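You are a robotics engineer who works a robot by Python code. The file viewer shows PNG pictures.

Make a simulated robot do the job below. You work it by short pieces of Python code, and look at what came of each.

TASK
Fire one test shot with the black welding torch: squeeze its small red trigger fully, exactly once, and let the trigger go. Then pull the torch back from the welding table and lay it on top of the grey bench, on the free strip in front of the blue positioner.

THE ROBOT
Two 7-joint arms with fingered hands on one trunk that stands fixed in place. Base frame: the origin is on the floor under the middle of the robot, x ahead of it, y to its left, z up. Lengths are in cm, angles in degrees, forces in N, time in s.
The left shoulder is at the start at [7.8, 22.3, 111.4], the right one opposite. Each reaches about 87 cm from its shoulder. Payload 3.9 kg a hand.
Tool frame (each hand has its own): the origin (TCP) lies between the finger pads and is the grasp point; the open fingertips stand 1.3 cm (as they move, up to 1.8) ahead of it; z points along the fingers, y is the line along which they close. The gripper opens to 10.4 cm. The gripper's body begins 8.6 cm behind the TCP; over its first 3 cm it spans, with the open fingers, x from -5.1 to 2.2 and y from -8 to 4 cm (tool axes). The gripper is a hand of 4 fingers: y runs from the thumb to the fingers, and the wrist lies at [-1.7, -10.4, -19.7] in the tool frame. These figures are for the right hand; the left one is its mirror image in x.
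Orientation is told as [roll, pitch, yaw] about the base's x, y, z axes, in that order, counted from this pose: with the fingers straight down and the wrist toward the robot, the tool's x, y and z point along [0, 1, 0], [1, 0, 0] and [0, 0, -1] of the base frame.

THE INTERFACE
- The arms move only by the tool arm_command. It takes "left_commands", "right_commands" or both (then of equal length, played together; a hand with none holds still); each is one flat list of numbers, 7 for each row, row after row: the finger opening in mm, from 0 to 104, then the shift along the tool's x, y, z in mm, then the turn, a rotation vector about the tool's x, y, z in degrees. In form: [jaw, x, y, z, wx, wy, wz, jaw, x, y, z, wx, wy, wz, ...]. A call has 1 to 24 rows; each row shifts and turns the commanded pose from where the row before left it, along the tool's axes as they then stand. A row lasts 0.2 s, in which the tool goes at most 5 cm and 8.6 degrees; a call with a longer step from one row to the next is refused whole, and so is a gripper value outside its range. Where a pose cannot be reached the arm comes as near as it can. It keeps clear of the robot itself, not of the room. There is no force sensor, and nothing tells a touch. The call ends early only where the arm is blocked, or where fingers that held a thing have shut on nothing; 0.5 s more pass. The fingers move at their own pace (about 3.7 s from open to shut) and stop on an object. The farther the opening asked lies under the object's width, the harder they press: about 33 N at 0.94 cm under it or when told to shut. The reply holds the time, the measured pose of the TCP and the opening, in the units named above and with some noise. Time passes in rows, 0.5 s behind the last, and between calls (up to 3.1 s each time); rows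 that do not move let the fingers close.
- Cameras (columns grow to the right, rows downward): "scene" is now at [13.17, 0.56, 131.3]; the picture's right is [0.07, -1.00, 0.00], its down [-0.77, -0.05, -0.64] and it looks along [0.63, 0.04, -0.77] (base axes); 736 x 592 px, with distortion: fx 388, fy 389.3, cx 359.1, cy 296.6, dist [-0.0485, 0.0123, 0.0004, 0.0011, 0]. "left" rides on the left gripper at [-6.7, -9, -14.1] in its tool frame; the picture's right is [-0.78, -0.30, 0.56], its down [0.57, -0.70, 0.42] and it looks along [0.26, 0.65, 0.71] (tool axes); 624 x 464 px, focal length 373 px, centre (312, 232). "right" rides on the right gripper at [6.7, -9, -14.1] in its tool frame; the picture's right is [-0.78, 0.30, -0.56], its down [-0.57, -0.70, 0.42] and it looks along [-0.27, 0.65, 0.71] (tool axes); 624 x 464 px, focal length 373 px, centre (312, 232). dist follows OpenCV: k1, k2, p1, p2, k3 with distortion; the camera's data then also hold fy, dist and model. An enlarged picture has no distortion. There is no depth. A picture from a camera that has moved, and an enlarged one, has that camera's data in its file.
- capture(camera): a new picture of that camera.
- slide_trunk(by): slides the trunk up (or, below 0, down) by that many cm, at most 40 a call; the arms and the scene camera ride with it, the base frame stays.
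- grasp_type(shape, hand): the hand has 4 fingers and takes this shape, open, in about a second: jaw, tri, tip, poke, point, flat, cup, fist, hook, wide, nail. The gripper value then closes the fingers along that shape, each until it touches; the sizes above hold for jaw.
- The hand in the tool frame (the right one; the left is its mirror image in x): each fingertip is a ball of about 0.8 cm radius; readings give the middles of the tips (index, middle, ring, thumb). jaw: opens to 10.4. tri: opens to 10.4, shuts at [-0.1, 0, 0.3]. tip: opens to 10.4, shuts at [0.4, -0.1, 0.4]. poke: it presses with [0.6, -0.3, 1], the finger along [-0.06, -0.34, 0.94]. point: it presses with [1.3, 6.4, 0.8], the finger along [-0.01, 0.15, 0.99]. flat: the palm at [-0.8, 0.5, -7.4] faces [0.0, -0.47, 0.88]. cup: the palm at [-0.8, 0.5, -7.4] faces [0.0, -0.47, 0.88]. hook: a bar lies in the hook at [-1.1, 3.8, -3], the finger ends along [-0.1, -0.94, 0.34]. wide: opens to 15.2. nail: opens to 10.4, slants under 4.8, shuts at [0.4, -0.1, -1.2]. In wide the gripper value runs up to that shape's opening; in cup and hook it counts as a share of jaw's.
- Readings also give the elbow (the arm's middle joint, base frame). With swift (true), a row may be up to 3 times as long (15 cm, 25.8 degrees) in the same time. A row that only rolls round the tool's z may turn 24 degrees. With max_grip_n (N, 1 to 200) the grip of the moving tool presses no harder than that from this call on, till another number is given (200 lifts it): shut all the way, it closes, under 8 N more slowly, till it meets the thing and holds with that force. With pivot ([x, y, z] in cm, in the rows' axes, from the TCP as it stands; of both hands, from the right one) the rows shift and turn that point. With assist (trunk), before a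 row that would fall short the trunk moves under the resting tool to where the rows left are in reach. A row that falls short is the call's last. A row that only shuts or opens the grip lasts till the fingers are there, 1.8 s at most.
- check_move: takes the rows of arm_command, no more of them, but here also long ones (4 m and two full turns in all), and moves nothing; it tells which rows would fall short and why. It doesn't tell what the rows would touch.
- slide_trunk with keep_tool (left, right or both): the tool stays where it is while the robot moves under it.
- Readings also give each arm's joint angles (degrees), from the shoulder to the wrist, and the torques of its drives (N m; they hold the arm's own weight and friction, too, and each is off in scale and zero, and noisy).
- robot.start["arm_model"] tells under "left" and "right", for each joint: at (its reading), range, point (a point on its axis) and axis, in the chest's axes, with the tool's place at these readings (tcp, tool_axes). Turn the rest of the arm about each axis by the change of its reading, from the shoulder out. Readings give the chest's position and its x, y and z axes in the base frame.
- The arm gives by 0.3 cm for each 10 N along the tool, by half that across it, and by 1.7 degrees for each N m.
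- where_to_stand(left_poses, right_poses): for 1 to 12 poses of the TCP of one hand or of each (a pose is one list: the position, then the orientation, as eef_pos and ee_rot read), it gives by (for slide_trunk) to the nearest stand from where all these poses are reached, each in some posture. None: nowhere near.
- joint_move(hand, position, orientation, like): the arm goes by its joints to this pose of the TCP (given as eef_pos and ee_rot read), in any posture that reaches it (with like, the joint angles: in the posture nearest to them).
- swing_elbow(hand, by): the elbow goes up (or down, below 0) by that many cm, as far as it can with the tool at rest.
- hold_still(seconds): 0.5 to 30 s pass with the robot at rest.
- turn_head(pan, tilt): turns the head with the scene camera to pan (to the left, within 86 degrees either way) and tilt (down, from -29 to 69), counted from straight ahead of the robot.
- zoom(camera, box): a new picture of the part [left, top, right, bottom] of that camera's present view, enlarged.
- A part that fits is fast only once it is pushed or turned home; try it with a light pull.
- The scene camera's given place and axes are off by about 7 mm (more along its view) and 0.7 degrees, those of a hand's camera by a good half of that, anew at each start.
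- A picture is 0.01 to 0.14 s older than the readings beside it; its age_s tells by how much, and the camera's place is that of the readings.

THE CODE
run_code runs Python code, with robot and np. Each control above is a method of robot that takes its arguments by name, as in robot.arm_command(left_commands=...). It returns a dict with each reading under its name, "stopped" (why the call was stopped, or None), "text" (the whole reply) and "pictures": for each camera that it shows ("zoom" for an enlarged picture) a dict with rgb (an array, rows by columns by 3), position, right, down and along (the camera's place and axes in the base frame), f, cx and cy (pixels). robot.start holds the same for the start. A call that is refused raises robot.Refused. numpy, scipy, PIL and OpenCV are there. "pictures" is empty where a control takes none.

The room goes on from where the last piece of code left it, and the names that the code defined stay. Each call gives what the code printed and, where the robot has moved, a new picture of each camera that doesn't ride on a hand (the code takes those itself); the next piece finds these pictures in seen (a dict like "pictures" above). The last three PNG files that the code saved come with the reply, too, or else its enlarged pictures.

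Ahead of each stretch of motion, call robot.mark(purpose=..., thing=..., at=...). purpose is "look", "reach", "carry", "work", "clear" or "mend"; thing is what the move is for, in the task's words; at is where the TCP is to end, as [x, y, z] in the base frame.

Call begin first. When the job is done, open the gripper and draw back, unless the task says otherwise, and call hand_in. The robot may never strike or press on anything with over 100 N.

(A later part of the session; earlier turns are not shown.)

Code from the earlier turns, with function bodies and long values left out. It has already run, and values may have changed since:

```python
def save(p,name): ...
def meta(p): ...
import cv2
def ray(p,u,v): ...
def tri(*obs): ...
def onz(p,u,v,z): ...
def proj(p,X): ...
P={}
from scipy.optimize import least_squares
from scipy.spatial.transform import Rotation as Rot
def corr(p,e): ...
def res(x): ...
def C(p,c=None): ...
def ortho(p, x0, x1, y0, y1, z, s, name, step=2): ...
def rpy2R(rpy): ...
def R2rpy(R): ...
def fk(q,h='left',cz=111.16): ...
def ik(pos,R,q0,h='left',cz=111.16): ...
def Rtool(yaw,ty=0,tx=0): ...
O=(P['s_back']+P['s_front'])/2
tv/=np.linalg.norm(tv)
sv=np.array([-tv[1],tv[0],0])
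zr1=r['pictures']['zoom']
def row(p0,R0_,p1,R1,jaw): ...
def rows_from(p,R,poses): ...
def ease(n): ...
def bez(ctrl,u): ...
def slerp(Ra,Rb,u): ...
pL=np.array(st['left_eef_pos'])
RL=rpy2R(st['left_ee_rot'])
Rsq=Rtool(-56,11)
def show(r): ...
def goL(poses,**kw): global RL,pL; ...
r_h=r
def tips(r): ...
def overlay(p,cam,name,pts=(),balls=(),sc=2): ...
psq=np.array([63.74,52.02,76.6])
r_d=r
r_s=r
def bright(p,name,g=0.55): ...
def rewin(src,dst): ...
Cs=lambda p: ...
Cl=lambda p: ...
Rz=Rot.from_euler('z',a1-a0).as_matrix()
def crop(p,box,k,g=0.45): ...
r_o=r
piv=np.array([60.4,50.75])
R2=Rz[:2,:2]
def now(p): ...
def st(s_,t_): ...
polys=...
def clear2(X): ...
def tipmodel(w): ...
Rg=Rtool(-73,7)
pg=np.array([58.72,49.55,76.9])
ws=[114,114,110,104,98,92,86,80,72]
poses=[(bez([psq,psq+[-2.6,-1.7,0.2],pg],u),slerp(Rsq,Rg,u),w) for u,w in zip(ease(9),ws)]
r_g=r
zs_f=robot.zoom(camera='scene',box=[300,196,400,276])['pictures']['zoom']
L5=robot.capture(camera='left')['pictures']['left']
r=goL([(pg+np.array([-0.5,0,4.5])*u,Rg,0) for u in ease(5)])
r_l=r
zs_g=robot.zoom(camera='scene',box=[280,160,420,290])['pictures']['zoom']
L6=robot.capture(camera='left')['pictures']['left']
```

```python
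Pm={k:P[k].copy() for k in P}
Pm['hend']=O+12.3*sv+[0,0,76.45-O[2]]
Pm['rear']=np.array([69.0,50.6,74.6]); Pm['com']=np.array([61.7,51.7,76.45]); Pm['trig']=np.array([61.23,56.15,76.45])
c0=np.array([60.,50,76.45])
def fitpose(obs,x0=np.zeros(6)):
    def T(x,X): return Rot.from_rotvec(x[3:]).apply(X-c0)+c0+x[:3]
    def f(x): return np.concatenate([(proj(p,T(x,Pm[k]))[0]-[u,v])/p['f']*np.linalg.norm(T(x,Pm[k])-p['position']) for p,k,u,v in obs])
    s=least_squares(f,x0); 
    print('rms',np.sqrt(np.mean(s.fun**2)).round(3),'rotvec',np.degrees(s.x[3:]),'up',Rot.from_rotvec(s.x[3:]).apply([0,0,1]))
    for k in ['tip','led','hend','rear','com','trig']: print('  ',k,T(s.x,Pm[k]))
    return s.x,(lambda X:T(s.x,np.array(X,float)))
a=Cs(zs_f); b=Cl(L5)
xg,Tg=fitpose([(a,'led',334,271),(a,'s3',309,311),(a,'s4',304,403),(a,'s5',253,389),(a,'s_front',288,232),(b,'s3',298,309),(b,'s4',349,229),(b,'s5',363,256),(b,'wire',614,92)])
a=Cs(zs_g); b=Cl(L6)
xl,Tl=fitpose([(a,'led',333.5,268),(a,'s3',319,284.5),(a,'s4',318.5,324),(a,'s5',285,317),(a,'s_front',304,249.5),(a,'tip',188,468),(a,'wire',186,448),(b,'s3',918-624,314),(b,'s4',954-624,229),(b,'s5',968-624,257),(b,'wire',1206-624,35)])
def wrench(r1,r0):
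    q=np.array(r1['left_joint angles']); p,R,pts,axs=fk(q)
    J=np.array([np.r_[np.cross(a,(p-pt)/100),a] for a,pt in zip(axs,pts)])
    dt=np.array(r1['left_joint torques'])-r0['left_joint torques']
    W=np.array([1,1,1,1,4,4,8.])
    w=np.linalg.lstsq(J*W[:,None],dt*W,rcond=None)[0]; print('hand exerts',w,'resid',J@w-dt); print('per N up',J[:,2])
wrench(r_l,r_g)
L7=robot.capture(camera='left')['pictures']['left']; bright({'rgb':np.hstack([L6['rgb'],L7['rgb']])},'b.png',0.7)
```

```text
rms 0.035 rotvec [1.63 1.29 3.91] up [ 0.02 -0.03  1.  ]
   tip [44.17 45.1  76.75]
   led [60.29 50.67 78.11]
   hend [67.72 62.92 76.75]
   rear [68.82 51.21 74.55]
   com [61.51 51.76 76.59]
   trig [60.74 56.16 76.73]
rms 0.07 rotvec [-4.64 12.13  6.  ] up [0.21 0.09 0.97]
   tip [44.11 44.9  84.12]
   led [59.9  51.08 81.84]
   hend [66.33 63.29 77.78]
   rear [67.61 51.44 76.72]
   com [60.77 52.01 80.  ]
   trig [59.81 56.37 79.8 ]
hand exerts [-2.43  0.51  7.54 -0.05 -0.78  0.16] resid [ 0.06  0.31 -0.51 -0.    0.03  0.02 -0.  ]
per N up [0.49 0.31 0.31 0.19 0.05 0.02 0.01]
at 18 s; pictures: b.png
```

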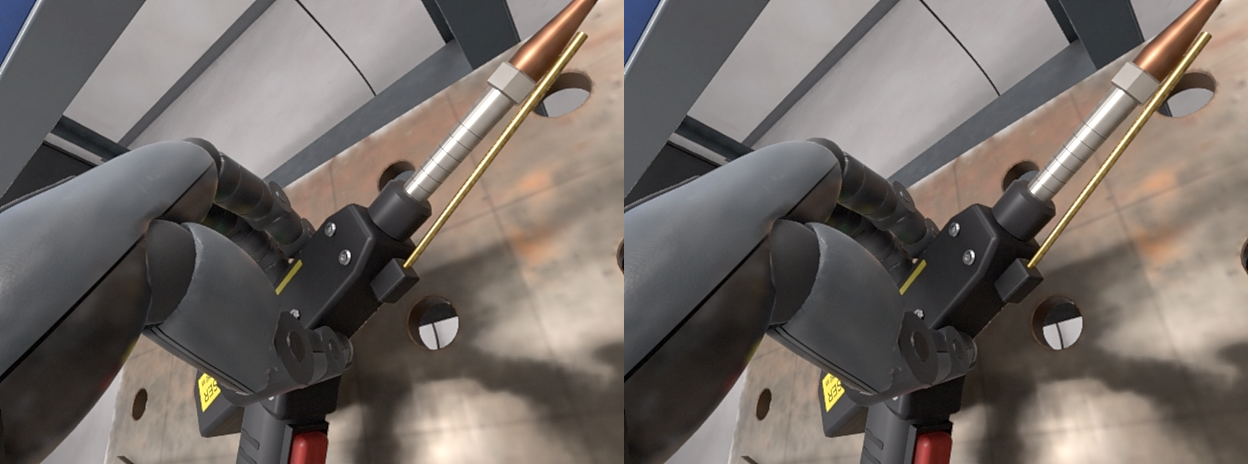

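```python
S2=seen['scene']
zs_h=robot.zoom(camera='scene',box=[240,150,350,230])['pictures']['zoom']; bright(zs_h,'a.png',0.7)
robot.mark(purpose='look',thing='hose of the black welding torch',at=pL.tolist())
r=robot.turn_head(pan=68,tilt=5); show(r); r_l2=r
L8=robot.capture(camera='left')['pictures']['left']; bright({'rgb':np.hstack([L6['rgb'],L8['rgb']])},'b.png',0.7)
```

```text
t 19.9 stopped None
  left_eef_pos [58.14, 49.66, 81.36]
  left_ee_rot [7.1, -0.4, -72.9]
  left_gripper_width 2.5
  left_fingertips [[-0.91, 2.31, 0.39], [1.09, 2.4, 0.43], [3.2, 2.28, 0.0], [-0.14, -2.35, 0.26]]
  left_joint angles [31.4, 59.7, -7.9, 62.3, 93.5, -87.8, -83.9]
  left_joint torques [16.61, 14.92, 8.6, 6.7, 0.34, 0.46, -0.15]
  left_elbow [21.76, 45.63, 100.86]
  right_eef_pos [37.05, -3.3, 115.98]
  chest position [0.09, 0.2, 111.18]
  tips base [[58.0, 47.2, 80.88], [59.93, 47.7, 81.08], [61.84, 48.42, 81.77], [57.35, 51.87, 81.07]]
at 20 s; pictures: scene, a.png, b.png
```

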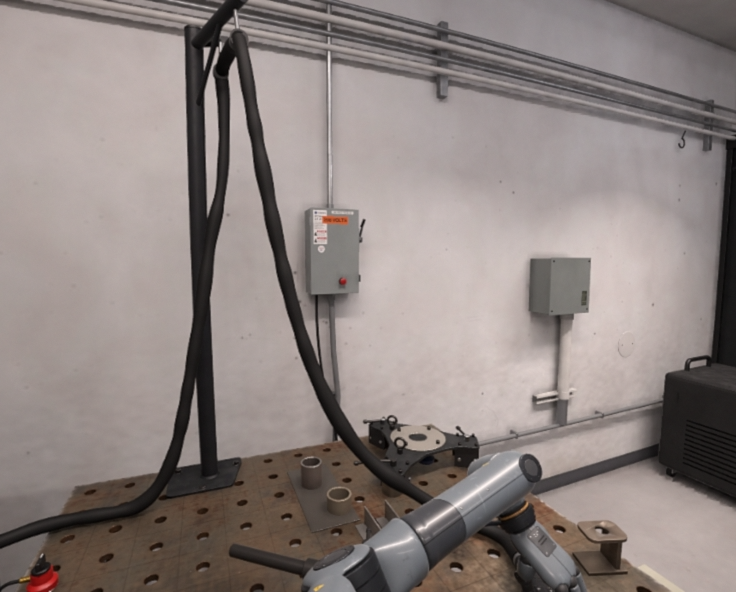

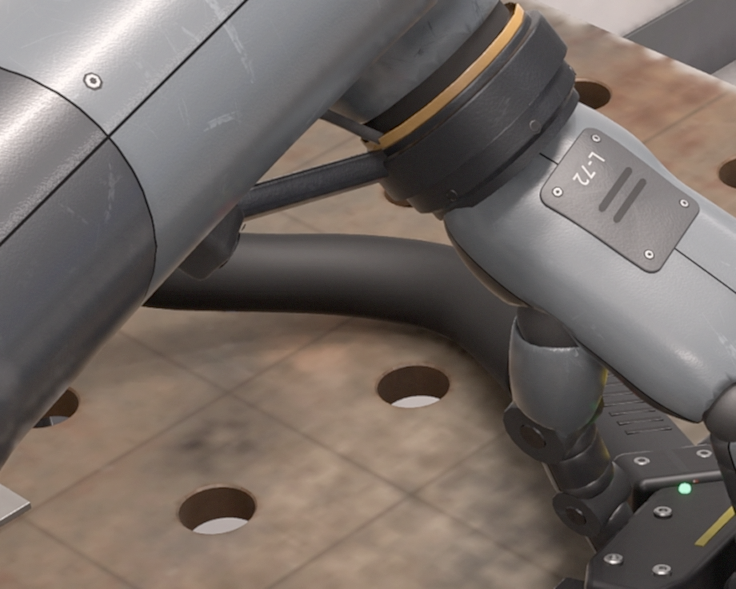

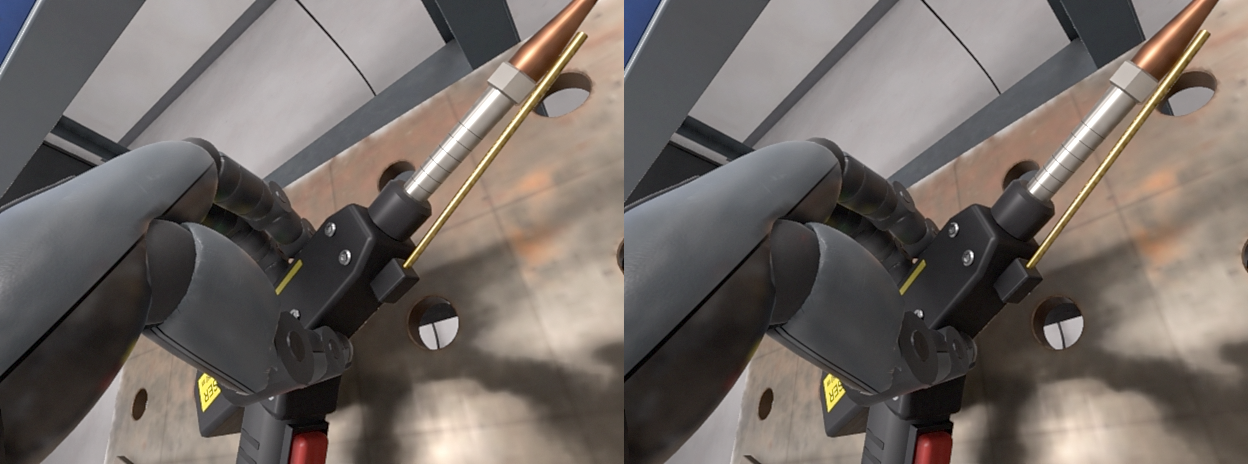

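```python
S3=seen['scene']
zh=robot.zoom(camera='scene',box=[170,0,300,110])['pictures']['zoom']; bright(zh,'a.png',0.8); print(meta(zh))
zh2=robot.zoom(camera='scene',box=[430,480,600,592])['pictures']['zoom']; bright(zh2,'b.png',0.7)
print('post foot',onz(Cs(S3),209,476,75.4))
def reg(r):
    q=np.array(r['left_joint angles']); p,R,pts,axs=fk(q); up=np.array([0,0,1.])
    def col(c,n): return np.array([axs[i]@np.cross((c-pts[i])/100,up) if i<n else 0 for i in range(7)])
    hc=p+R@np.array([1,-5,-11])
    cols=[col((pts[1]+pts[3])/2,3),col((pts[3]+pts[5])/2,4),col(pts[5],4),col(hc,7)]+[col(hc+R[:,k],7)-col(hc,7) for k in range(3)]
    return np.hstack([np.array(cols).T,np.eye(7)])
sig=np.array([.3,.3,.25,.2,.06,.05,.02])
D=[robot.start,r_h,r_d,r_o]
A=np.vstack([reg(r)/sig[:,None] for r in D]); b=np.concatenate([np.array(r['left_joint torques'])/sig for r in D])
pri=np.r_[20,15,5,6,0,0,0,np.zeros(7)]; ps=np.r_[15,10,5,4,10,20,20,.5,.5,.4,.4,.1,.1,.05]
th=np.linalg.lstsq(np.vstack([A,np.diag(1/ps)]),np.r_[b,pri/ps],rcond=None)[0]; print(th)
def ext(r): return np.array(r['left_joint torques'])-reg(r)@th
for r in D+[r_s,r_g,r_l,r_l2]: print(ext(r))
def wrench(r):
    q=np.array(r['left_joint angles']); p,R,pts,axs=fk(q)
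    J=np.array([np.r_[np.cross(a,(p-pt)/100),a] for a,pt in zip(axs,pts)])
    sg=np.array([.6,.6,.5,.35,.1,.08,.03]); pr=np.array([1.,1.,20,2,2,.1])
    M=np.vstack([J/sg[:,None],np.diag(1/pr)]); w=np.linalg.lstsq(M,np.r_[ext(r)/sg,np.zeros(6)],rcond=None)[0]
    print('wrench',w,'sd',np.sqrt(np.diag(np.linalg.inv(M.T@M))),'load at',np.array(r['left_eef_pos'][:2])+np.array([-w[4],w[3]])/w[2]*100)
wrench(r_l);wrench(r_l2)
```

```text
{'position': [8.9, 9.4, 138.89], 'right': [0.9268, -0.3756, -0.0006], 'down': [-0.0334, -0.0808, -0.9962], 'along': [0.3742, 0.9232, -0.0874], 'f': 1935.6, 'cx': 1007.3, 'cy': 1528.5, 'age_s': 0.108}
post foot [  6.95 126.14  75.4 ]
[28.9  15.47  3.18 11.34  3.51  8.59 -0.47 -0.35 -0.4  -0.17  0.78 -0.07 -0.03 -0.03]
[-0.31  0.32 -0.21 -0.08 -0.01  0.02 -0.  ]
[ 0.15 -0.05 -0.09 -0.09 -0.03 -0.05 -0.03]
[ 0.15 -0.29  0.03  0.28 -0.01  0.02  0.  ]
[-0.12 -0.13  0.2   0.08  0.03 -0.01  0.02]
[-0.22 -0.24  0.41  0.42  0.25  0.24  0.06]
[-0.6   0.84  0.32  0.14 -0.21  0.07  0.04]
[ 3.18  3.13  2.74  1.8   0.14  0.39 -0.14]
[ 3.34  2.28  2.36  1.55  0.28  0.3  -0.14]
wrench [-0.21  0.27  7.75  0.26 -0.24  0.02] sd [0.72 0.68 0.83 0.18 0.15 0.08] load at [61.28 53.03]
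wrench [-0.25 -0.07  6.87  0.15 -0.24 -0.02] sd [0.72 0.68 0.83 0.18 0.15 0.08] load at [61.58 51.91]
at 20 s; pictures: a.png, b.png
```

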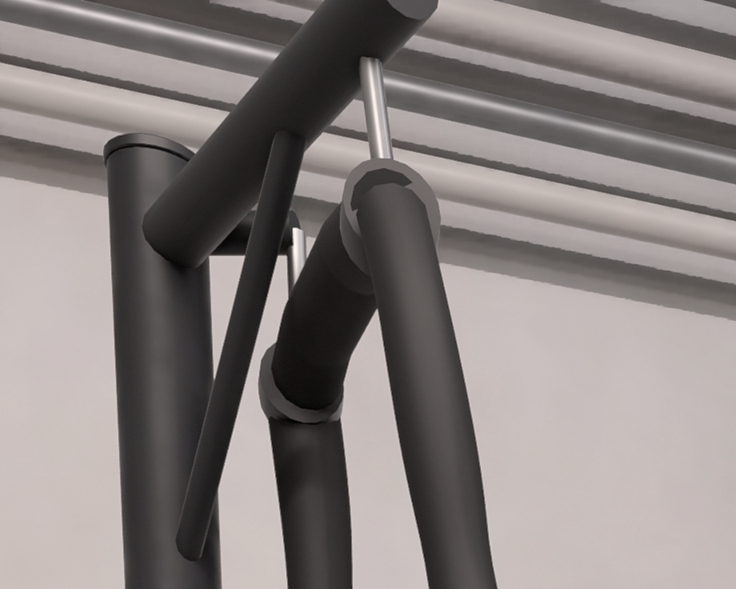

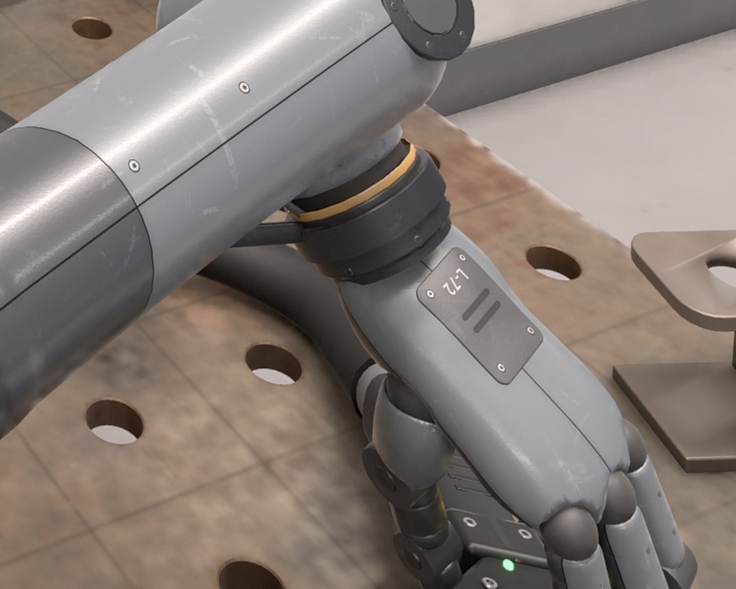

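```python
def inv(x,X): return Rot.from_rotvec(x[3:]).inv().apply(X-c0-x[:3])+c0
print('at grip\n',inv(xg,tips(r_g))); print('now\n',inv(xl,tips(r_l)))
for r,x in [(r_g,xg),(r_l,xl)]:
    print(R2rpy(Rot.from_rotvec(x[3:]).inv().as_matrix()@rpy2R(r['left_ee_rot'])))
print('load',inv(xl,np.array([61.4,52.5,80.])))
o,d=ray(Cs(zh),390,210); print('hanger',o+d/(d@Cs(zh)['along'])*(3.4*1935.6/66))
za=robot.zoom(camera='left',box=[150,200,400,464])['pictures']['zoom']; bright(za,'a.png',0.5)
zb=robot.zoom(camera='left',box=[220,190,350,290])['pictures']['zoom']; bright(zb,'b.png',0.5)
```

```text
at grip
 [[58.56 47.19 76.35]
 [60.52 47.56 76.58]
 [62.51 47.92 77.42]
 [58.43 51.75 76.41]]
now
 [[58.41 47.18 76.26]
 [60.28 47.45 76.91]
 [62.07 47.9  78.03]
 [58.17 51.88 76.74]]
[  7.92  -2.1  -77.02]
[ 19.89   1.14 -78.84]
load [62.36 52.12 76.62]
hanger [ 18.28 117.93 197.64]
at 20 s; pictures: a.png, b.png
```

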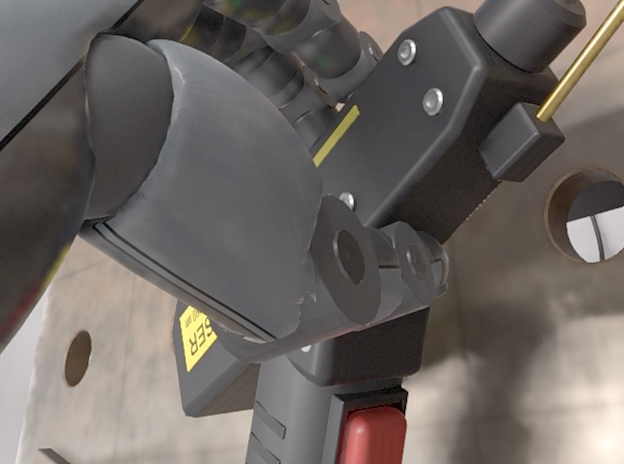

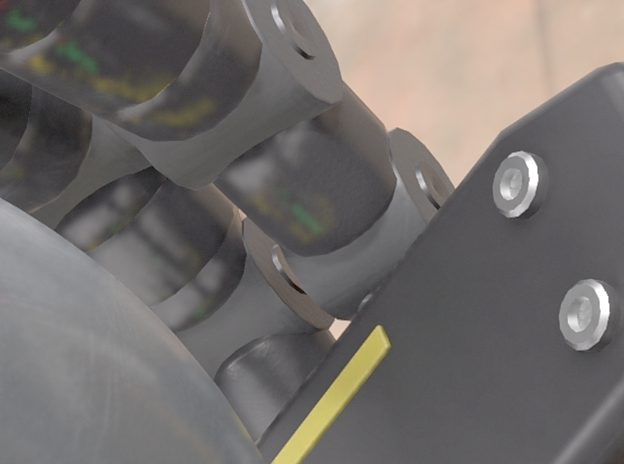

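```python
robot.mark(purpose='mend',thing='black welding torch',at=[60.6,50.5,76.6])
p0=pL.copy(); p1=np.array([58.2,49.55,77.15])
r=goL([(p0+(p1-p0)*u,Rg,0) for u in ease(6)]+[(p1,Rg,74)]); show(r); r_dn=r
robot.turn_head(pan=20,tilt=40)
S4=robot.capture(camera='scene')['pictures']['scene']
u,v=proj(Cs(S4),np.array([58,51,78.]))[0]
zs_i=robot.zoom(camera='scene',box=[int(u-60),int(v-45),int(u+60),int(v+55)])['pictures']['zoom']; bright(zs_i,'a.png',0.7)
L9=robot.capture(camera='left')['pictures']['left']; crop(L9,(0,0,624,464),2,0.6).save('b.png')
```

```text
t 22.5 stopped None
  left_eef_pos [58.23, 49.66, 77.24]
  left_ee_rot [6.8, 0.1, -72.9]
  left_gripper_width 7.34
  left_fingertips [[-1.07, 4.49, 0.43], [1.03, 4.54, 0.35], [3.32, 4.6, -0.05], [0.03, -4.59, 0.33]]
  left_joint angles [31.9, 56.4, -9.7, 57.2, 91.4, -85.3, -88.1]
  left_joint torques [13.06, 12.28, 5.89, 5.42, 0.07, 0.11, 0.0]
  left_elbow [22.48, 44.56, 99.87]
  right_eef_pos [37.08, -3.41, 116.05]
  chest position [0.04, 0.1, 111.09]
  tips base [[58.58, 45.07, 76.68], [60.58, 45.63, 77.01], [62.73, 46.23, 77.67], [56.95, 54.07, 76.92]]
["left joints allow a turn about the tool's z of: [20.0, -240.0]"]
at 24 s; pictures: scene, a.png, b.png
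```

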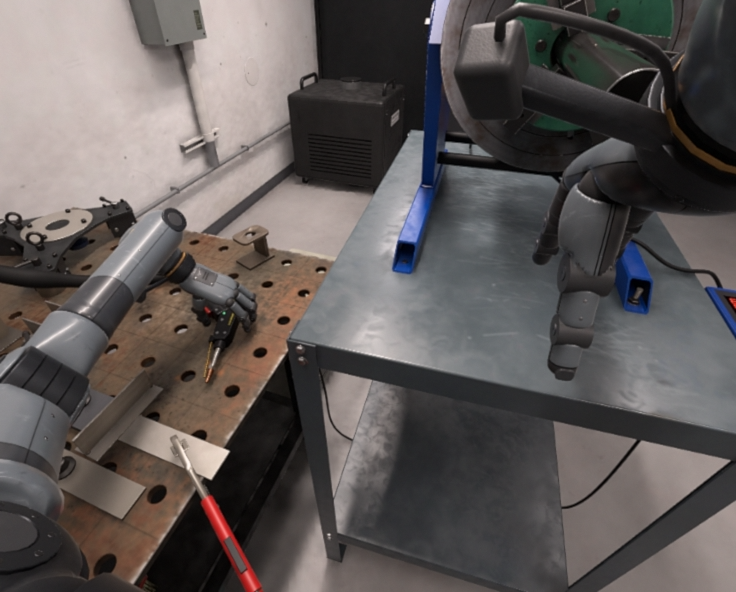

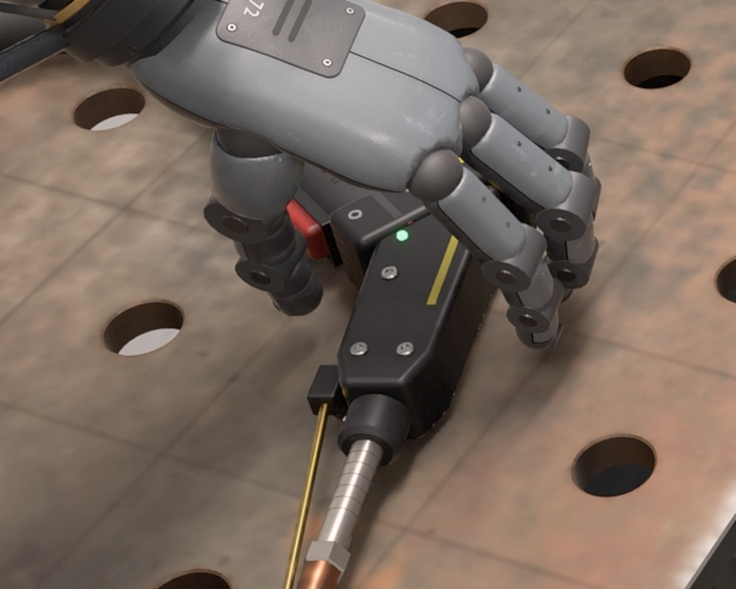

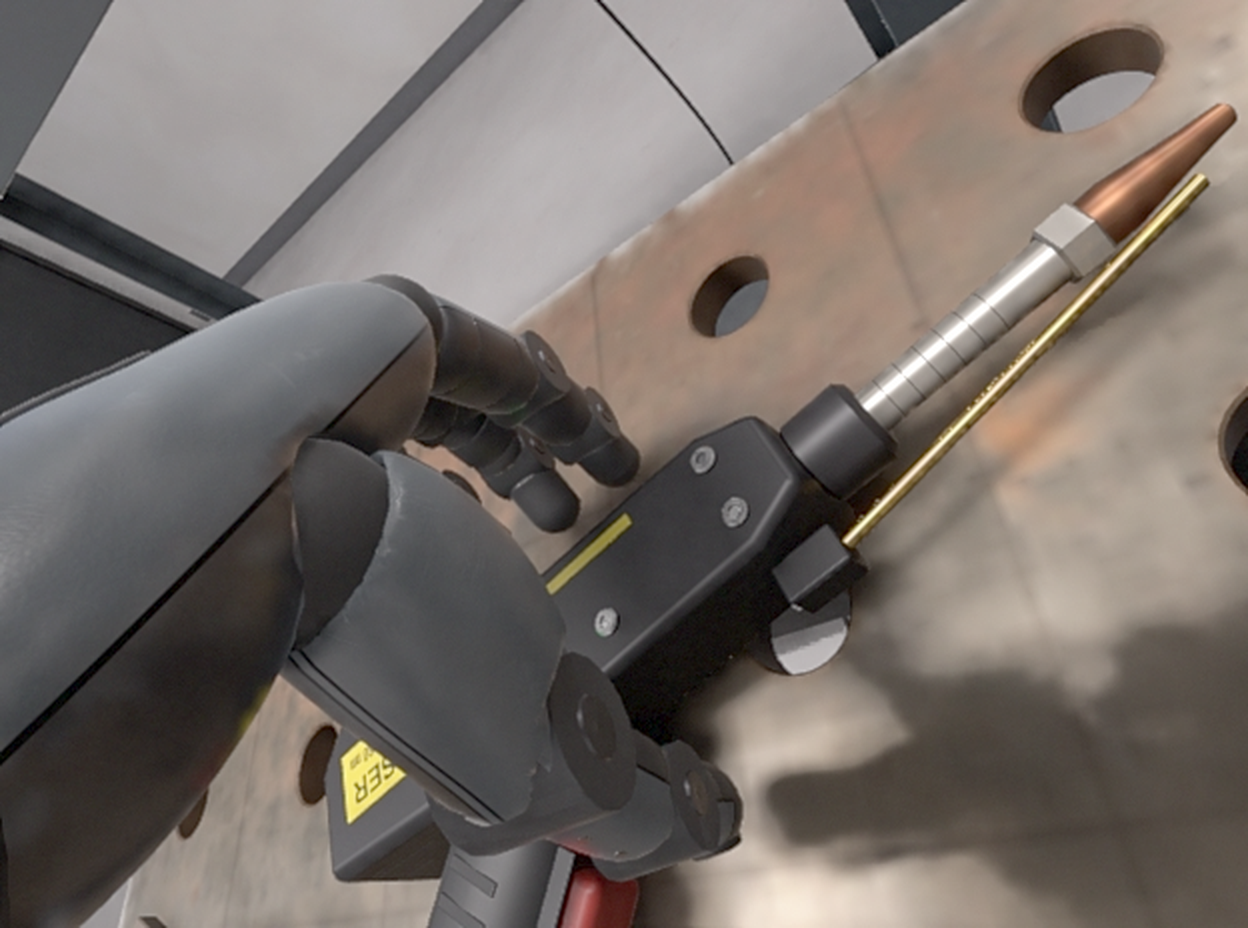

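```python
a=Cs(zs_i); b=Cl(L9)
x2,T2=fitpose([(a,'led',402,235.5),(a,'s3',389.5,273),(a,'s4',404,348.5),(a,'s5',358.5,348.5),(a,'s_front',354.5,214),(b,'s3',303,311),(b,'s4',351,229.5),(b,'s5',367.5,256),(b,'wire',601.5,89.5),(b,'tip',615,55)])
polys0={'block':np.array([(63.4,52.35),(68.5,53.1),(69.1,50.3),(68.2,48.8),(64.0,48.0)]),
'body':np.array([(54.5,50.2),(59.4,51.55),(63.2,52),(63.7,48.8),(55.1,47.1),(53.5,47.4),(53.2,49.3)]),
'junc':np.array([st(-1.7,-1.9),st(1.0,-1.9),st(1.0,1.9),st(-1.7,1.9)]),
'trig':np.array([st(1.45,-2.68),st(4.45,-2.68),st(4.45,-1),st(1.45,-1)])}
polys={k:np.array([T2([*p,76.45])[:2] for p in v]) for k,v in polys0.items()}
dyaw=np.degrees(x2[5])
Rb=Rtool(-66+dyaw,3)
th_c=T2([*st(-0.45,-2.65),76.45]); pb=th_c+Rb[:,1]*3.2; pb[2]=76.6; print(pb,dyaw)
ws=[74,76,78,78,76,74]
posesB=[(bez([pL,(pL+pb)/2+[0.1,-0.2,0],pb],u),slerp(RL,Rb,u),w) for u,w in zip(ease(6),ws)]
for p,R,w in posesB+[(pb,Rb,60),(pb,Rb,48),(pb,Rb,36)]:
    T=tipmodel(w)@R.T+p; print(w,[min(clear2(t).values()) for t in T],'thumb',clear2(T[3]))
print(robot.check_move(left_commands=rows_from(pL,RL,posesB))['text'])
print(ik(pb,Rb,np.array(r_dn['left_joint angles'])))
zp=robot.zoom(camera='scene',box=[500,0,736,180])['pictures']['zoom']; bright(zp,'a.png',0.6)
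```

```text
rms 0.033 rotvec [1.17 1.06 6.94] up [ 0.02 -0.02  1.  ]
   tip [43.85 44.44 76.69]
   led [59.64 50.87 78.09]
   hend [66.43 63.48 76.67]
   rear [68.16 51.83 74.56]
   com [60.82 52.   76.56]
   trig [59.81 56.36 76.66]
[59.91 50.58 76.6 ] 6.93680922927867
74 [2.0, 2.0, 1.5, 1.3] thumb {'block': 4.7, 'body': 1.9, 'junc': 1.3, 'trig': 1.6}
76 [2.1, 2.0, 1.2, 1.3] thumb {'block': 4.7, 'body': 2.1, 'junc': 1.3, 'trig': 1.4}
78 [2.2, 1.9, 0.9, 1.2] thumb {'block': 4.6, 'body': 2.2, 'junc': 1.3, 'trig': 1.2}
78 [2.0, 1.4, 0.5, 1.0] thumb {'block': 4.5, 'body': 2.3, 'junc': 1.2, 'trig': 1.0}
76 [1.8, 0.8, 0.1, 0.9] thumb {'block': 4.4, 'body': 2.3, 'junc': 1.1, 'trig': 0.9}
74 [1.7, 0.6, -0.2, 0.8] thumb {'block': 4.3, 'body': 2.2, 'junc': 1.0, 'trig': 0.8}
60 [1.0, 0.2, -0.9, 0.4] thumb {'block': 3.8, 'body': 1.6, 'junc': 0.4, 'trig': 0.8}
48 [0.4, -0.1, -1.4, -0.1] thumb {'block': 3.4, 'body': 1.0, 'junc': -0.1, 'trig': 1.1}
36 [-0.2, -0.7, -1.7, -0.6] thumb {'block': 3.0, 'body': 0.4, 'junc': -0.6, 'trig': 1.4}
every row is in reach
left fingertips at the last pose, as now bent (base frame): [[61.3, 46.3, 76.2], [63.2, 47.4, 76.3], [65.1, 48.5, 76.8], [57.6, 54.6, 76.4]]
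(array([ 35.16,  54.8 , -10.82,  51.51,  88.5 , -80.41, -77.46]), np.float64(9.500401074398986e-06))
at 24 s; pictures: scene, a.png
```

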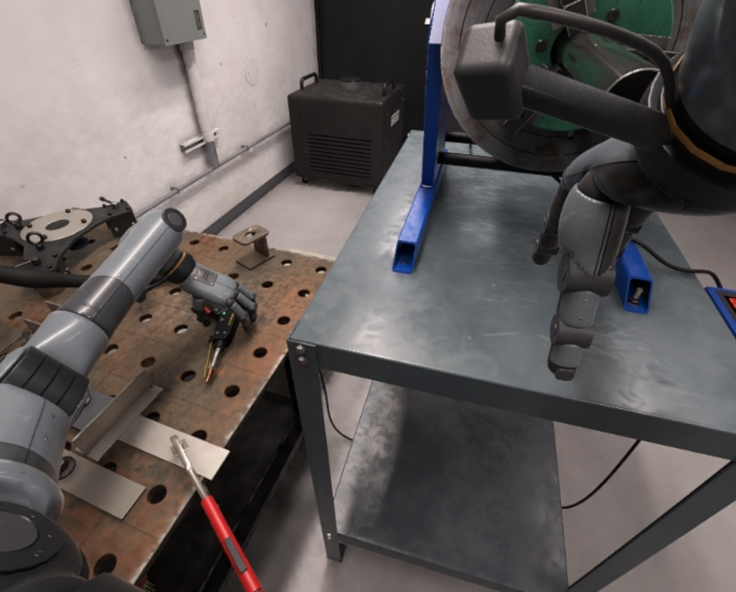

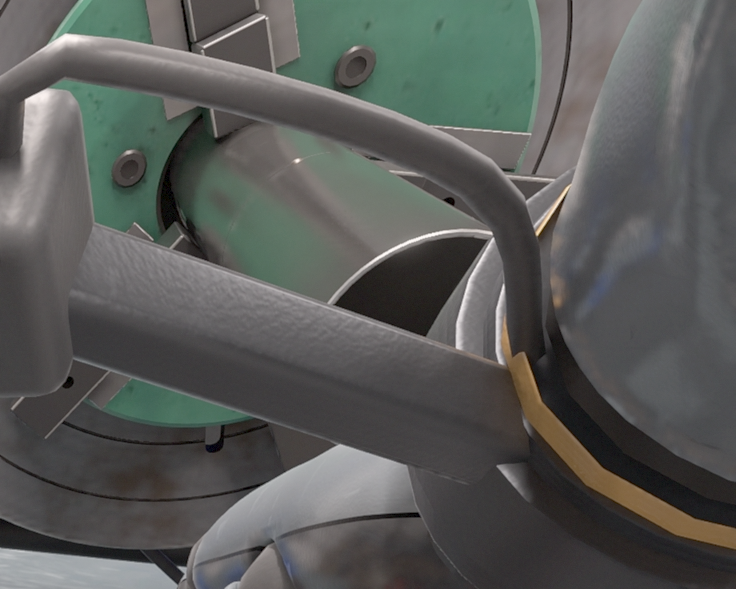

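```python
Rb=Rtool(-71+dyaw,3)
th_c=T2([*st(-0.4,-2.65),76.45]); pb=th_c+Rb[:,1]*3.4; pb[2]=76.5; print(pb)
ws=[78,82,86,86,86,86]
posesB=[(bez([pL,(pL+pb)/2+[0.1,-0.1,0],pb],u),slerp(RL,Rb,u),w) for u,w in zip(ease(6),ws)]
ok=True
for p,R,w in posesB:
    T=tipmodel(w)@R.T+p; c=[min(clear2(t).values()) for t in T]; ok&=min(c)>=0.5; print(w,c,'thumb',clear2(T[3]))
for w in [74,66,58,52]:
    T=tipmodel(w)@Rb.T+pb; ok&=clear2(T[3])['trig']>=0.5; print(w,[min(clear2(t).values()) for t in T],'thumb',clear2(T[3]))
if ok:
    robot.mark(purpose='mend',thing='black welding torch',at=pb.tolist())
    r=goL(posesB+[(pb,Rb,0)]); show(r); r_g2=r
    zs_j=robot.zoom(camera='scene',box=[int(u-60),int(v-45),int(u+60),int(v+55)])['pictures']['zoom']; bright(zs_j,'a.png',0.7)
    L10=robot.capture(camera='left')['pictures']['left']; crop(L10,(0,0,624,464),2,0.6).save('b.png')
```

```text
[59.78 50.32 76.5 ]
78 [2.2, 2.2, 1.8, 1.5] thumb {'block': 4.8, 'body': 2.1, 'junc': 1.5, 'trig': 1.6}
82 [2.4, 2.3, 1.6, 1.4] thumb {'block': 4.8, 'body': 2.3, 'junc': 1.5, 'trig': 1.4}
86 [2.6, 2.5, 1.5, 1.1] thumb {'block': 4.7, 'body': 2.5, 'junc': 1.5, 'trig': 1.1}
86 [2.5, 2.1, 1.3, 0.9] thumb {'block': 4.6, 'body': 2.6, 'junc': 1.4, 'trig': 0.9}
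86 [2.5, 1.8, 1.1, 0.8] thumb {'block': 4.5, 'body': 2.7, 'junc': 1.3, 'trig': 0.8}
86 [2.4, 1.6, 1.0, 0.7] thumb {'block': 4.5, 'body': 2.7, 'junc': 1.3, 'trig': 0.7}
74 [1.9, 1.2, 0.4, 0.6] thumb {'block': 4.0, 'body': 2.1, 'junc': 0.8, 'trig': 0.6}
66 [1.5, 1.0, 0.0, 0.5] thumb {'block': 3.8, 'body': 1.7, 'junc': 0.5, 'trig': 0.7}
58 [1.1, 0.8, -0.4, 0.2] thumb {'block': 3.5, 'body': 1.3, 'junc': 0.2, 'trig': 0.9}
52 [0.8, 0.5, -0.7, -0.1] thumb {'block': 3.3, 'body': 1.0, 'junc': -0.1, 'trig': 1.0}
t 28.5 stopped None
  left_eef_pos [59.79, 50.3, 76.54]
  left_ee_rot [2.9, -0.1, -63.9]
  left_gripper_width 3.52
  left_fingertips [[-0.98, 2.31, 0.41], [1.09, 2.64, 0.34], [3.32, 3.74, -0.04], [-0.23, -3.02, 0.37]]
  left_joint angles [38.2, 53.9, -11.8, 47.2, 88.6, -83.6, -83.1]
  left_joint torques [14.13, 13.93, 5.13, 5.77, -0.39, 0.54, -0.18]
  left_elbow [25.07, 43.03, 100.56]
  right_eef_pos [37.06, -3.46, 116.06]
  chest position [0.02, 0.06, 111.09]
  tips base [[59.95, 47.8, 76.08], [61.94, 48.42, 76.26], [64.41, 48.4, 76.75], [58.27, 52.92, 76.15]]
["left joints allow a turn about the tool's z of: [10.0, -210.0]"]
at 28 s; pictures: scene, a.png, b.png
```

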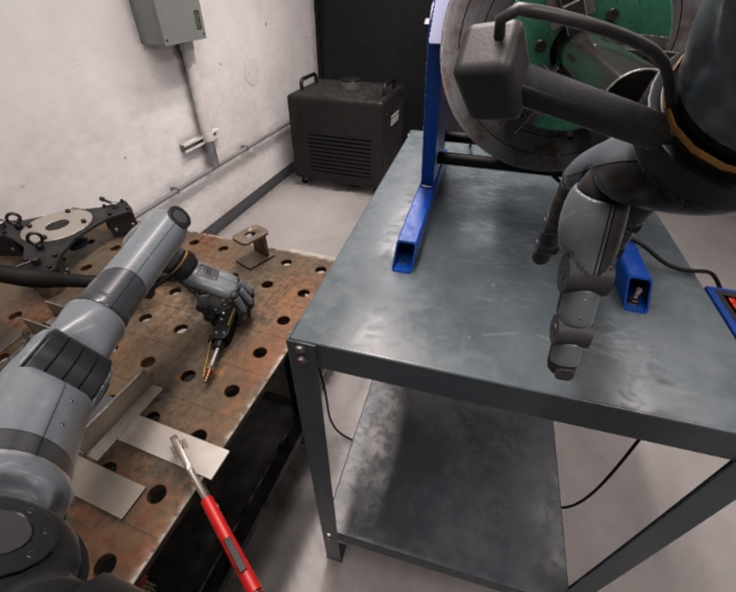

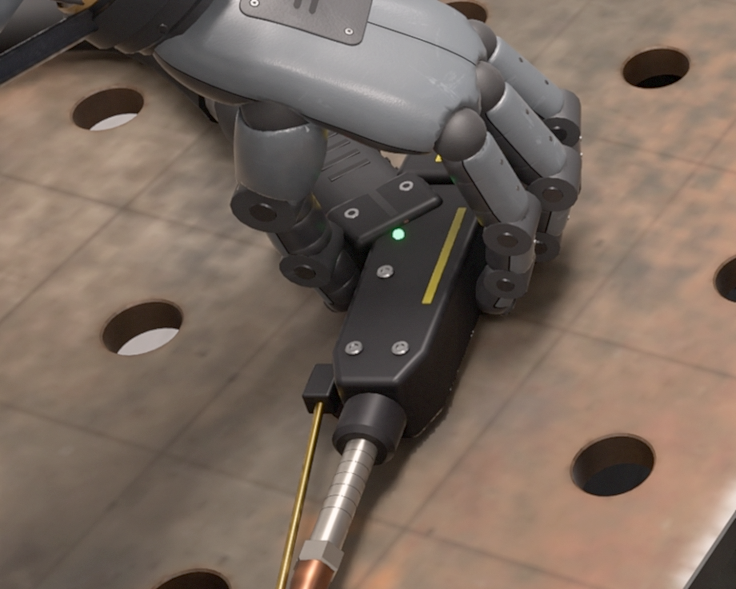

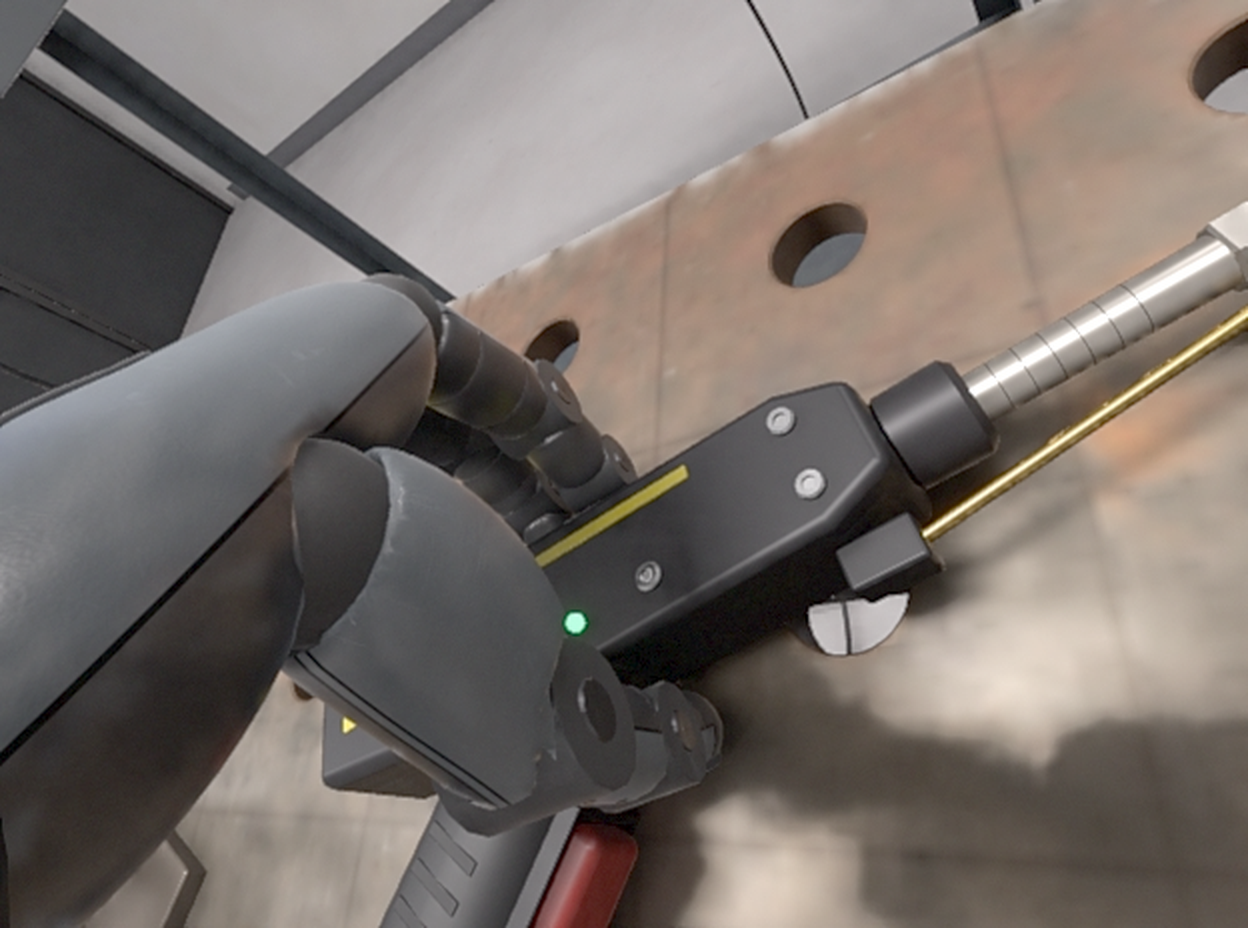

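```python
robot.mark(purpose='carry',thing='black welding torch',at=[56.5,3,96.7])
r=goL([(pb+np.array([-0.8,-0.6,7.0])*k,Rb,0) for k in ease(7)]); show(r); r_l3=r
zs_k=robot.zoom(camera='scene',box=[int(u-85),int(v-70),int(u+45),int(v+40)])['pictures']['zoom']; bright(zs_k,'a.png',0.7)
L11=robot.capture(camera='left')['pictures']['left']; bright({'rgb':np.hstack([L10['rgb'],L11['rgb']])},'b.png',0.7)
wrench(r)
```

```text
t 31.0 stopped None
  left_eef_pos [58.93, 49.82, 83.62]
  left_ee_rot [2.9, -0.1, -64.0]
  left_gripper_width 2.4
  left_fingertips [[-0.81, 1.87, 0.44], [1.1, 2.2, 0.51], [3.24, 2.6, 0.07], [0.08, -2.72, 0.32]]
  left_joint angles [33.6, 59.8, -7.1, 62.0, 91.2, -88.1, -73.0]
  left_joint torques [17.35, 14.88, 8.5, 6.95, 0.36, 0.43, -0.14]
  left_elbow [22.69, 45.4, 101.62]
  right_eef_pos [37.03, -3.25, 115.99]
  chest position [0.13, 0.13, 111.13]
  tips base [[59.04, 47.79, 83.14], [60.91, 48.33, 83.17], [62.98, 48.9, 83.72], [57.82, 52.31, 83.3]]
["left joints allow a turn about the tool's z of: [30.0, -170.0]"]
wrench [-0.53 -0.25  7.4   0.16 -0.22 -0.06] sd [0.73 0.68 0.82 0.18 0.15 0.08] load at [61.87 51.99]
at 31 s; pictures: scene, a.png, b.png
```

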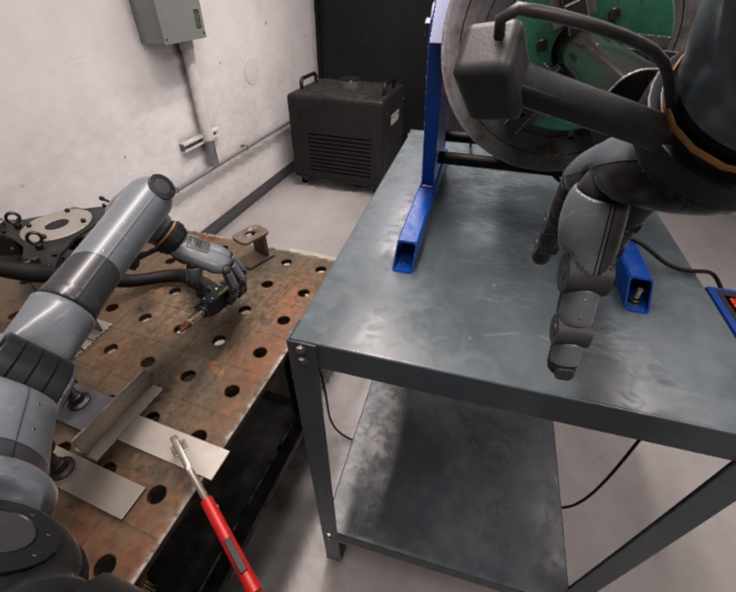

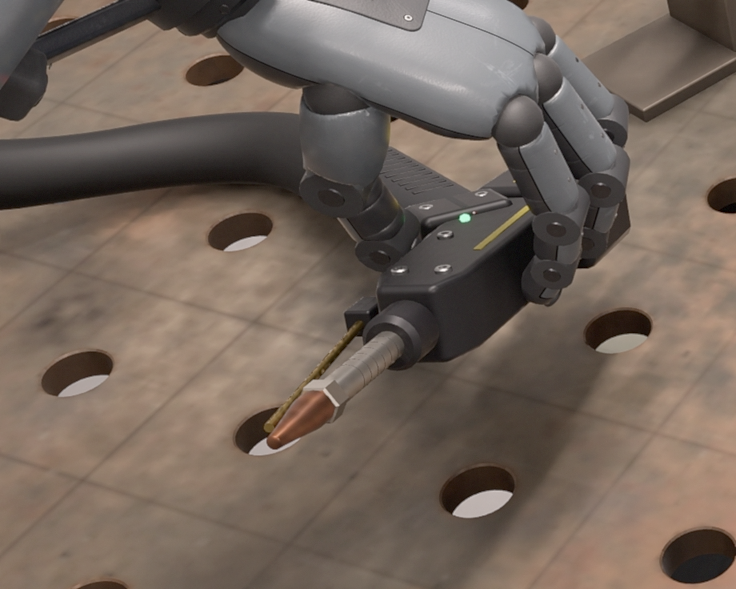

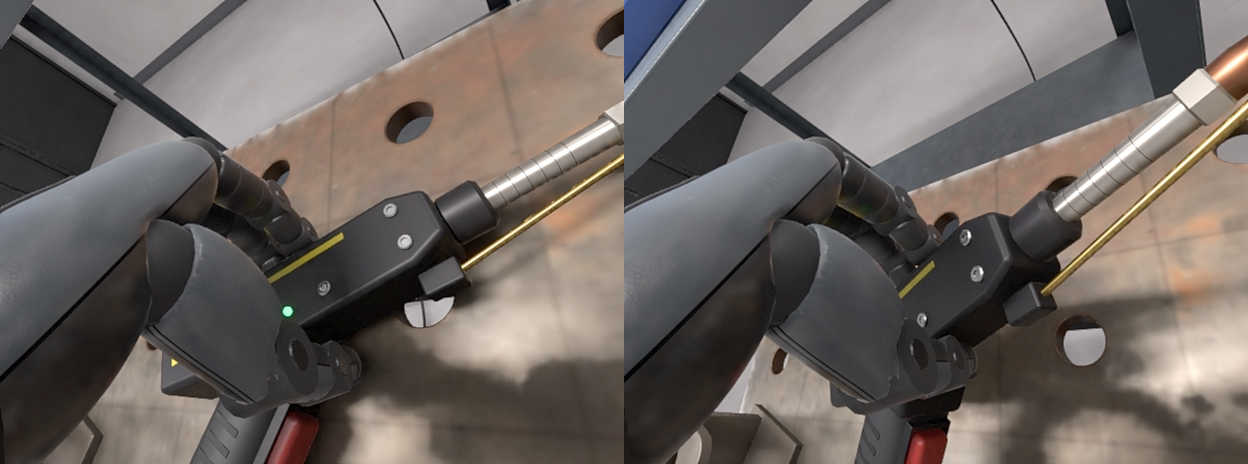

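```python
a=Cs(zs_k); b=Cl(L11)
x3,T3=fitpose([(a,'led',464.5,218),(a,'s3',445.5,234.5),(a,'s4',442.5,269),(a,'s5',399.5,270),(a,'s_front',426,207),(a,'s_back',481,195),(a,'tip',272,443),(a,'wire',268,428),(b,'s3',921-624,320),(b,'s4',965-624,237),(b,'s5',977-624,274)])
print('now\n',inv(x3,tips(r_l3)))
for nm,T in [('first',Tl),('second',T3)]:
    print(nm,[ (s_,round(T([*st(s_,0),76.45])[2],2)) for s_ in [10,12,14,16,18,20]], T([69.1,50.3,74.6]),T([68.5,53.1,74.6]))
print(inv(x3,np.array([61.87,52,81.5])))
za=robot.zoom(camera='scene',box=[120,245,220,315])['pictures']['zoom']; bright(za,'a.png',0.8)
zb=robot.zoom(camera='left',box=[150,260,420,464])['pictures']['zoom']; bright(zb,'b.png',0.5)
```

```text
rms 0.033 rotvec [-8.94 18.46  4.18] up [0.31 0.16 0.94]
   tip [44.48 45.92 88.72]
   led [60.08 51.39 84.29]
   hend [66.32 63.02 78.56]
   rear [67.21 51.09 78.39]
   com [60.77 52.14 82.31]
   trig [59.9  56.5  81.83]
now
 [[59.6  47.47 75.99]
 [61.38 47.82 76.68]
 [63.19 48.1  77.93]
 [58.6  52.01 76.5 ]]
first [(10, np.float64(78.18)), (12, np.float64(77.83)), (14, np.float64(77.47)), (16, np.float64(77.12)), (18, np.float64(76.77)), (20, np.float64(76.41))] [67.74 51.15 76.72] [66.84 53.87 76.65]
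second [(10, np.float64(79.24)), (12, np.float64(78.65)), (14, np.float64(78.06)), (16, np.float64(77.47)), (18, np.float64(76.87)), (20, np.float64(76.28))] [67.33 50.8  78.4 ] [66.49 53.53 78.19]
[62.99 51.57 76.01]
at 31 s; pictures: a.png, b.png
```

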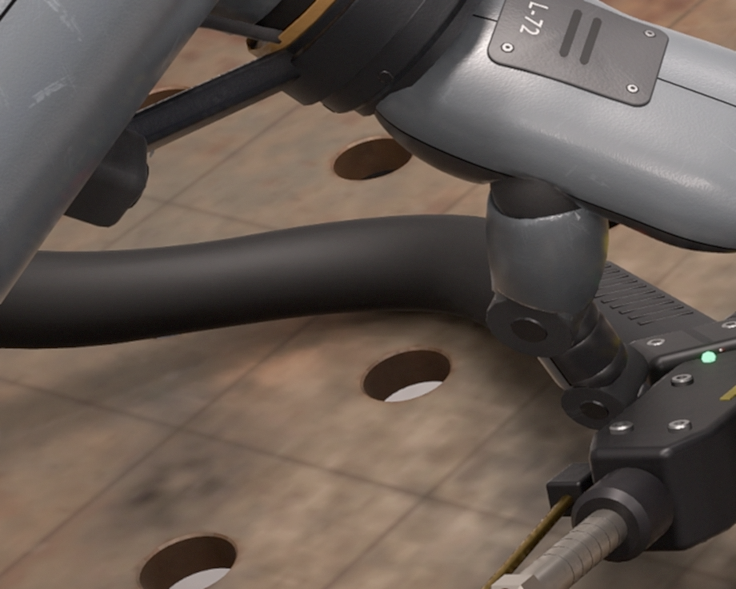

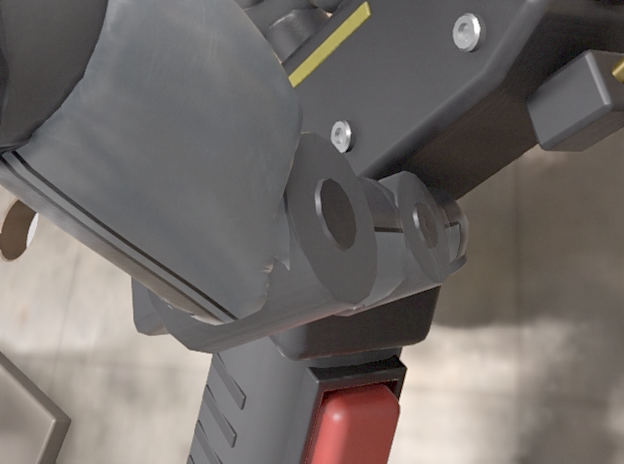

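```python
qn=np.array(r_l3['left_joint angles'])
for fy_,ty_ in [(23,12),(15,12),(23,6)]:
  for yy in [12,6]:
    seq=[([64,57.6,82],Rtool(-28,ty_),0),([64,57.6,76.5],Rtool(-28,ty_),0),([59,50,101],Rtool(-15,ty_),0),([56,30,102],Rtool(5,ty_),0),([54,yy,101],Rtool(fy_,ty_),0),([54,yy,96.7],Rtool(fy_,ty_),0)]
    print(fy_,ty_,yy,robot.check_move(left_commands=rows_from(pL,RL,seq))['text'].split('\nleft fingertips')[0])
    q=qn.copy(); pp,RR=pL,RL
    for p1,R1,_ in seq:
        for k in np.linspace(0,1,6)[1:]:
            q,e=ik(pp+(np.array(p1)-pp)*k,slerp(RR,R1,k),q)
        pp,RR=np.array(p1,float),R1; pts=fk(q)[2]
        if p1[1]<20 or p1[2]<77: print('   ',p1,np.round(q),round(e,2),pts[3],pts[5])
# pipe end: circle seen by the right and scene cameras
rim_r=[(358,190),(368,145),(410,95),(470,63),(525,56),(575,75),(598,125),(585,175),(535,222),(480,247),(425,249),(378,228)]
rim_s=[(333,300),(365,268),(410,242),(455,233),(490,235)]
def f(x):
    c=x[:3]; n=np.array([1,x[4],x[5]]); n=n/np.linalg.norm(n); out=[]
    for p,pts in [(C(zr1,'right'),rim_r),(Cs(zp),rim_s)]:
        for uv in pts:
            o,d=ray(p,*uv); X=o+d*((c-o)@n)/(d@n); out.append(np.linalg.norm(X-c)-x[3])
    return np.r_[np.array(out)/x[3]*4,(x[4]-0.065)*1]
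s=least_squares(f,[55,-8,125,4,0.06,0]); print('pipe end',s.x,np.abs(s.fun).max())
```

```text
23 12 12 every row is in reach
    [64, 57.6, 76.5] [ 31.  55. -10.  55.  73. -57. -51.] 0.0 [22.42 44.17 98.96] [53.63 60.35 96.08]
    [54, 12, 101] [  76.   54.  -61.  122.   58. -114.   92.] 0.0 [ 33.22  37.87 113.07] [ 45.34   5.66 120.58]
    [54, 12, 96.7] [  73.   54.  -65.  123.   54. -111.   94.] 0.0 [ 32.95  38.22 111.28] [ 45.34   5.66 116.28]
23 12 6 left hand would fall short: row 5, 6 (row 5: the arm would meet the other arm; short by 3.2 cm and 2.0 degrees; the last pose is in reach with the trunk moved by 5.0 cm; with assist the robot looks for a place from which the rows are in reach)
    [64, 57.6, 76.5] [ 31.  55. -10.  55.  73. -57. -51.] 0.0 [22.42 44.17 98.96] [53.63 60.35 96.08]
    [54, 6, 101] [  85.   46.  -67.  116.   62. -114.   98.] 0.0 [ 35.71  33.1  115.04] [ 45.34  -0.34 120.58]
    [54, 6, 96.7] [  81.   45.  -71.  117.   58. -111.  100.] 0.0 [ 35.67  33.38 113.18] [ 45.34  -0.34 116.28]
15 12 12 every row is in reach
    [64, 57.6, 76.5] [ 31.  55. -10.  55.  73. -57. -51.] 0.0 [22.42 44.17 98.96] [53.63 60.35 96.08]
    [54, 12, 101] [  68.   52.  -53.  124.   51. -114.   81.] 0.0 [ 32.79  38.21 109.58] [ 44.54   6.93 120.58]
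    [54, 12, 96.7] [  65.   53.  -57.  124.   46. -110.   83.] 0.0 [ 32.16  38.72 107.82] [ 44.54   6.93 116.28]
15 12 6 left hand would fall short: row 5, 6 (row 5: the arm would meet the other arm; short by 1.9 cm and 1.0 degrees; the last pose is in reach with the trunk moved by 5.0 cm; with assist the robot looks for a place from which the rows are in reach)
    [64, 57.6, 76.5] [ 31.  55. -10.  55.  73. -57. -51.] 0.0 [22.42 44.17 98.96] [53.63 60.35 96.08]
    [54, 6, 101] [  78.   45.  -61.  118.   55. -114.   88.] 0.0 [ 35.46  33.81 111.89] [ 44.54   0.93 120.58]
    [54, 6, 96.7] [  74.   45.  -65.  119.   50. -111.   90.] 0.0 [ 35.13  34.24 110.04] [ 44.54   0.93 116.28]
23 6 12 every row is in reach
    [64, 57.6, 76.5] [ 39.  54. -11.  43.  78. -62. -57.] 0.0 [ 25.27  43.07 100.71] [54.59 62.17 96.23]
    [54, 12, 101] [  68.   53.  -52.  124.   53. -114.   91.] 0.0 [ 32.46  38.7  109.64] [ 44.53   7.56 120.73]
    [54, 12, 96.7] [  64.   54.  -56.  125.   48. -110.   93.] 0.0 [ 31.81  39.21 107.89] [ 44.53   7.56 116.43]
23 6 6 left hand would fall short: row 5, 6 (row 5: the arm would meet the other arm; short by 1.3 cm and 1.0 degrees; the last pose is in reach with the trunk moved by 5.0 cm; with assist the robot looks for a place from which the rows are in reach)
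    [64, 57.6, 76.5] [ 39.  54. -11.  43.  78. -62. -57.] 0.0 [ 25.27  43.07 100.71] [54.59 62.17 96.23]
    [54, 6, 101] [  77.   46.  -60.  119.   56. -114.   98.] 0.0 [ 35.21  34.35 111.93] [ 44.53   1.56 120.73]
    [54, 6, 96.7] [  74.   46.  -64.  120.   52. -111.  100.] 0.0 [ 34.87  34.79 110.08] [ 44.53   1.56 116.43]
pipe end [ 47.15  -5.73 126.58   2.45   0.07   0.03] 0.09653846926516002
at 31 s; pictures: scene
```

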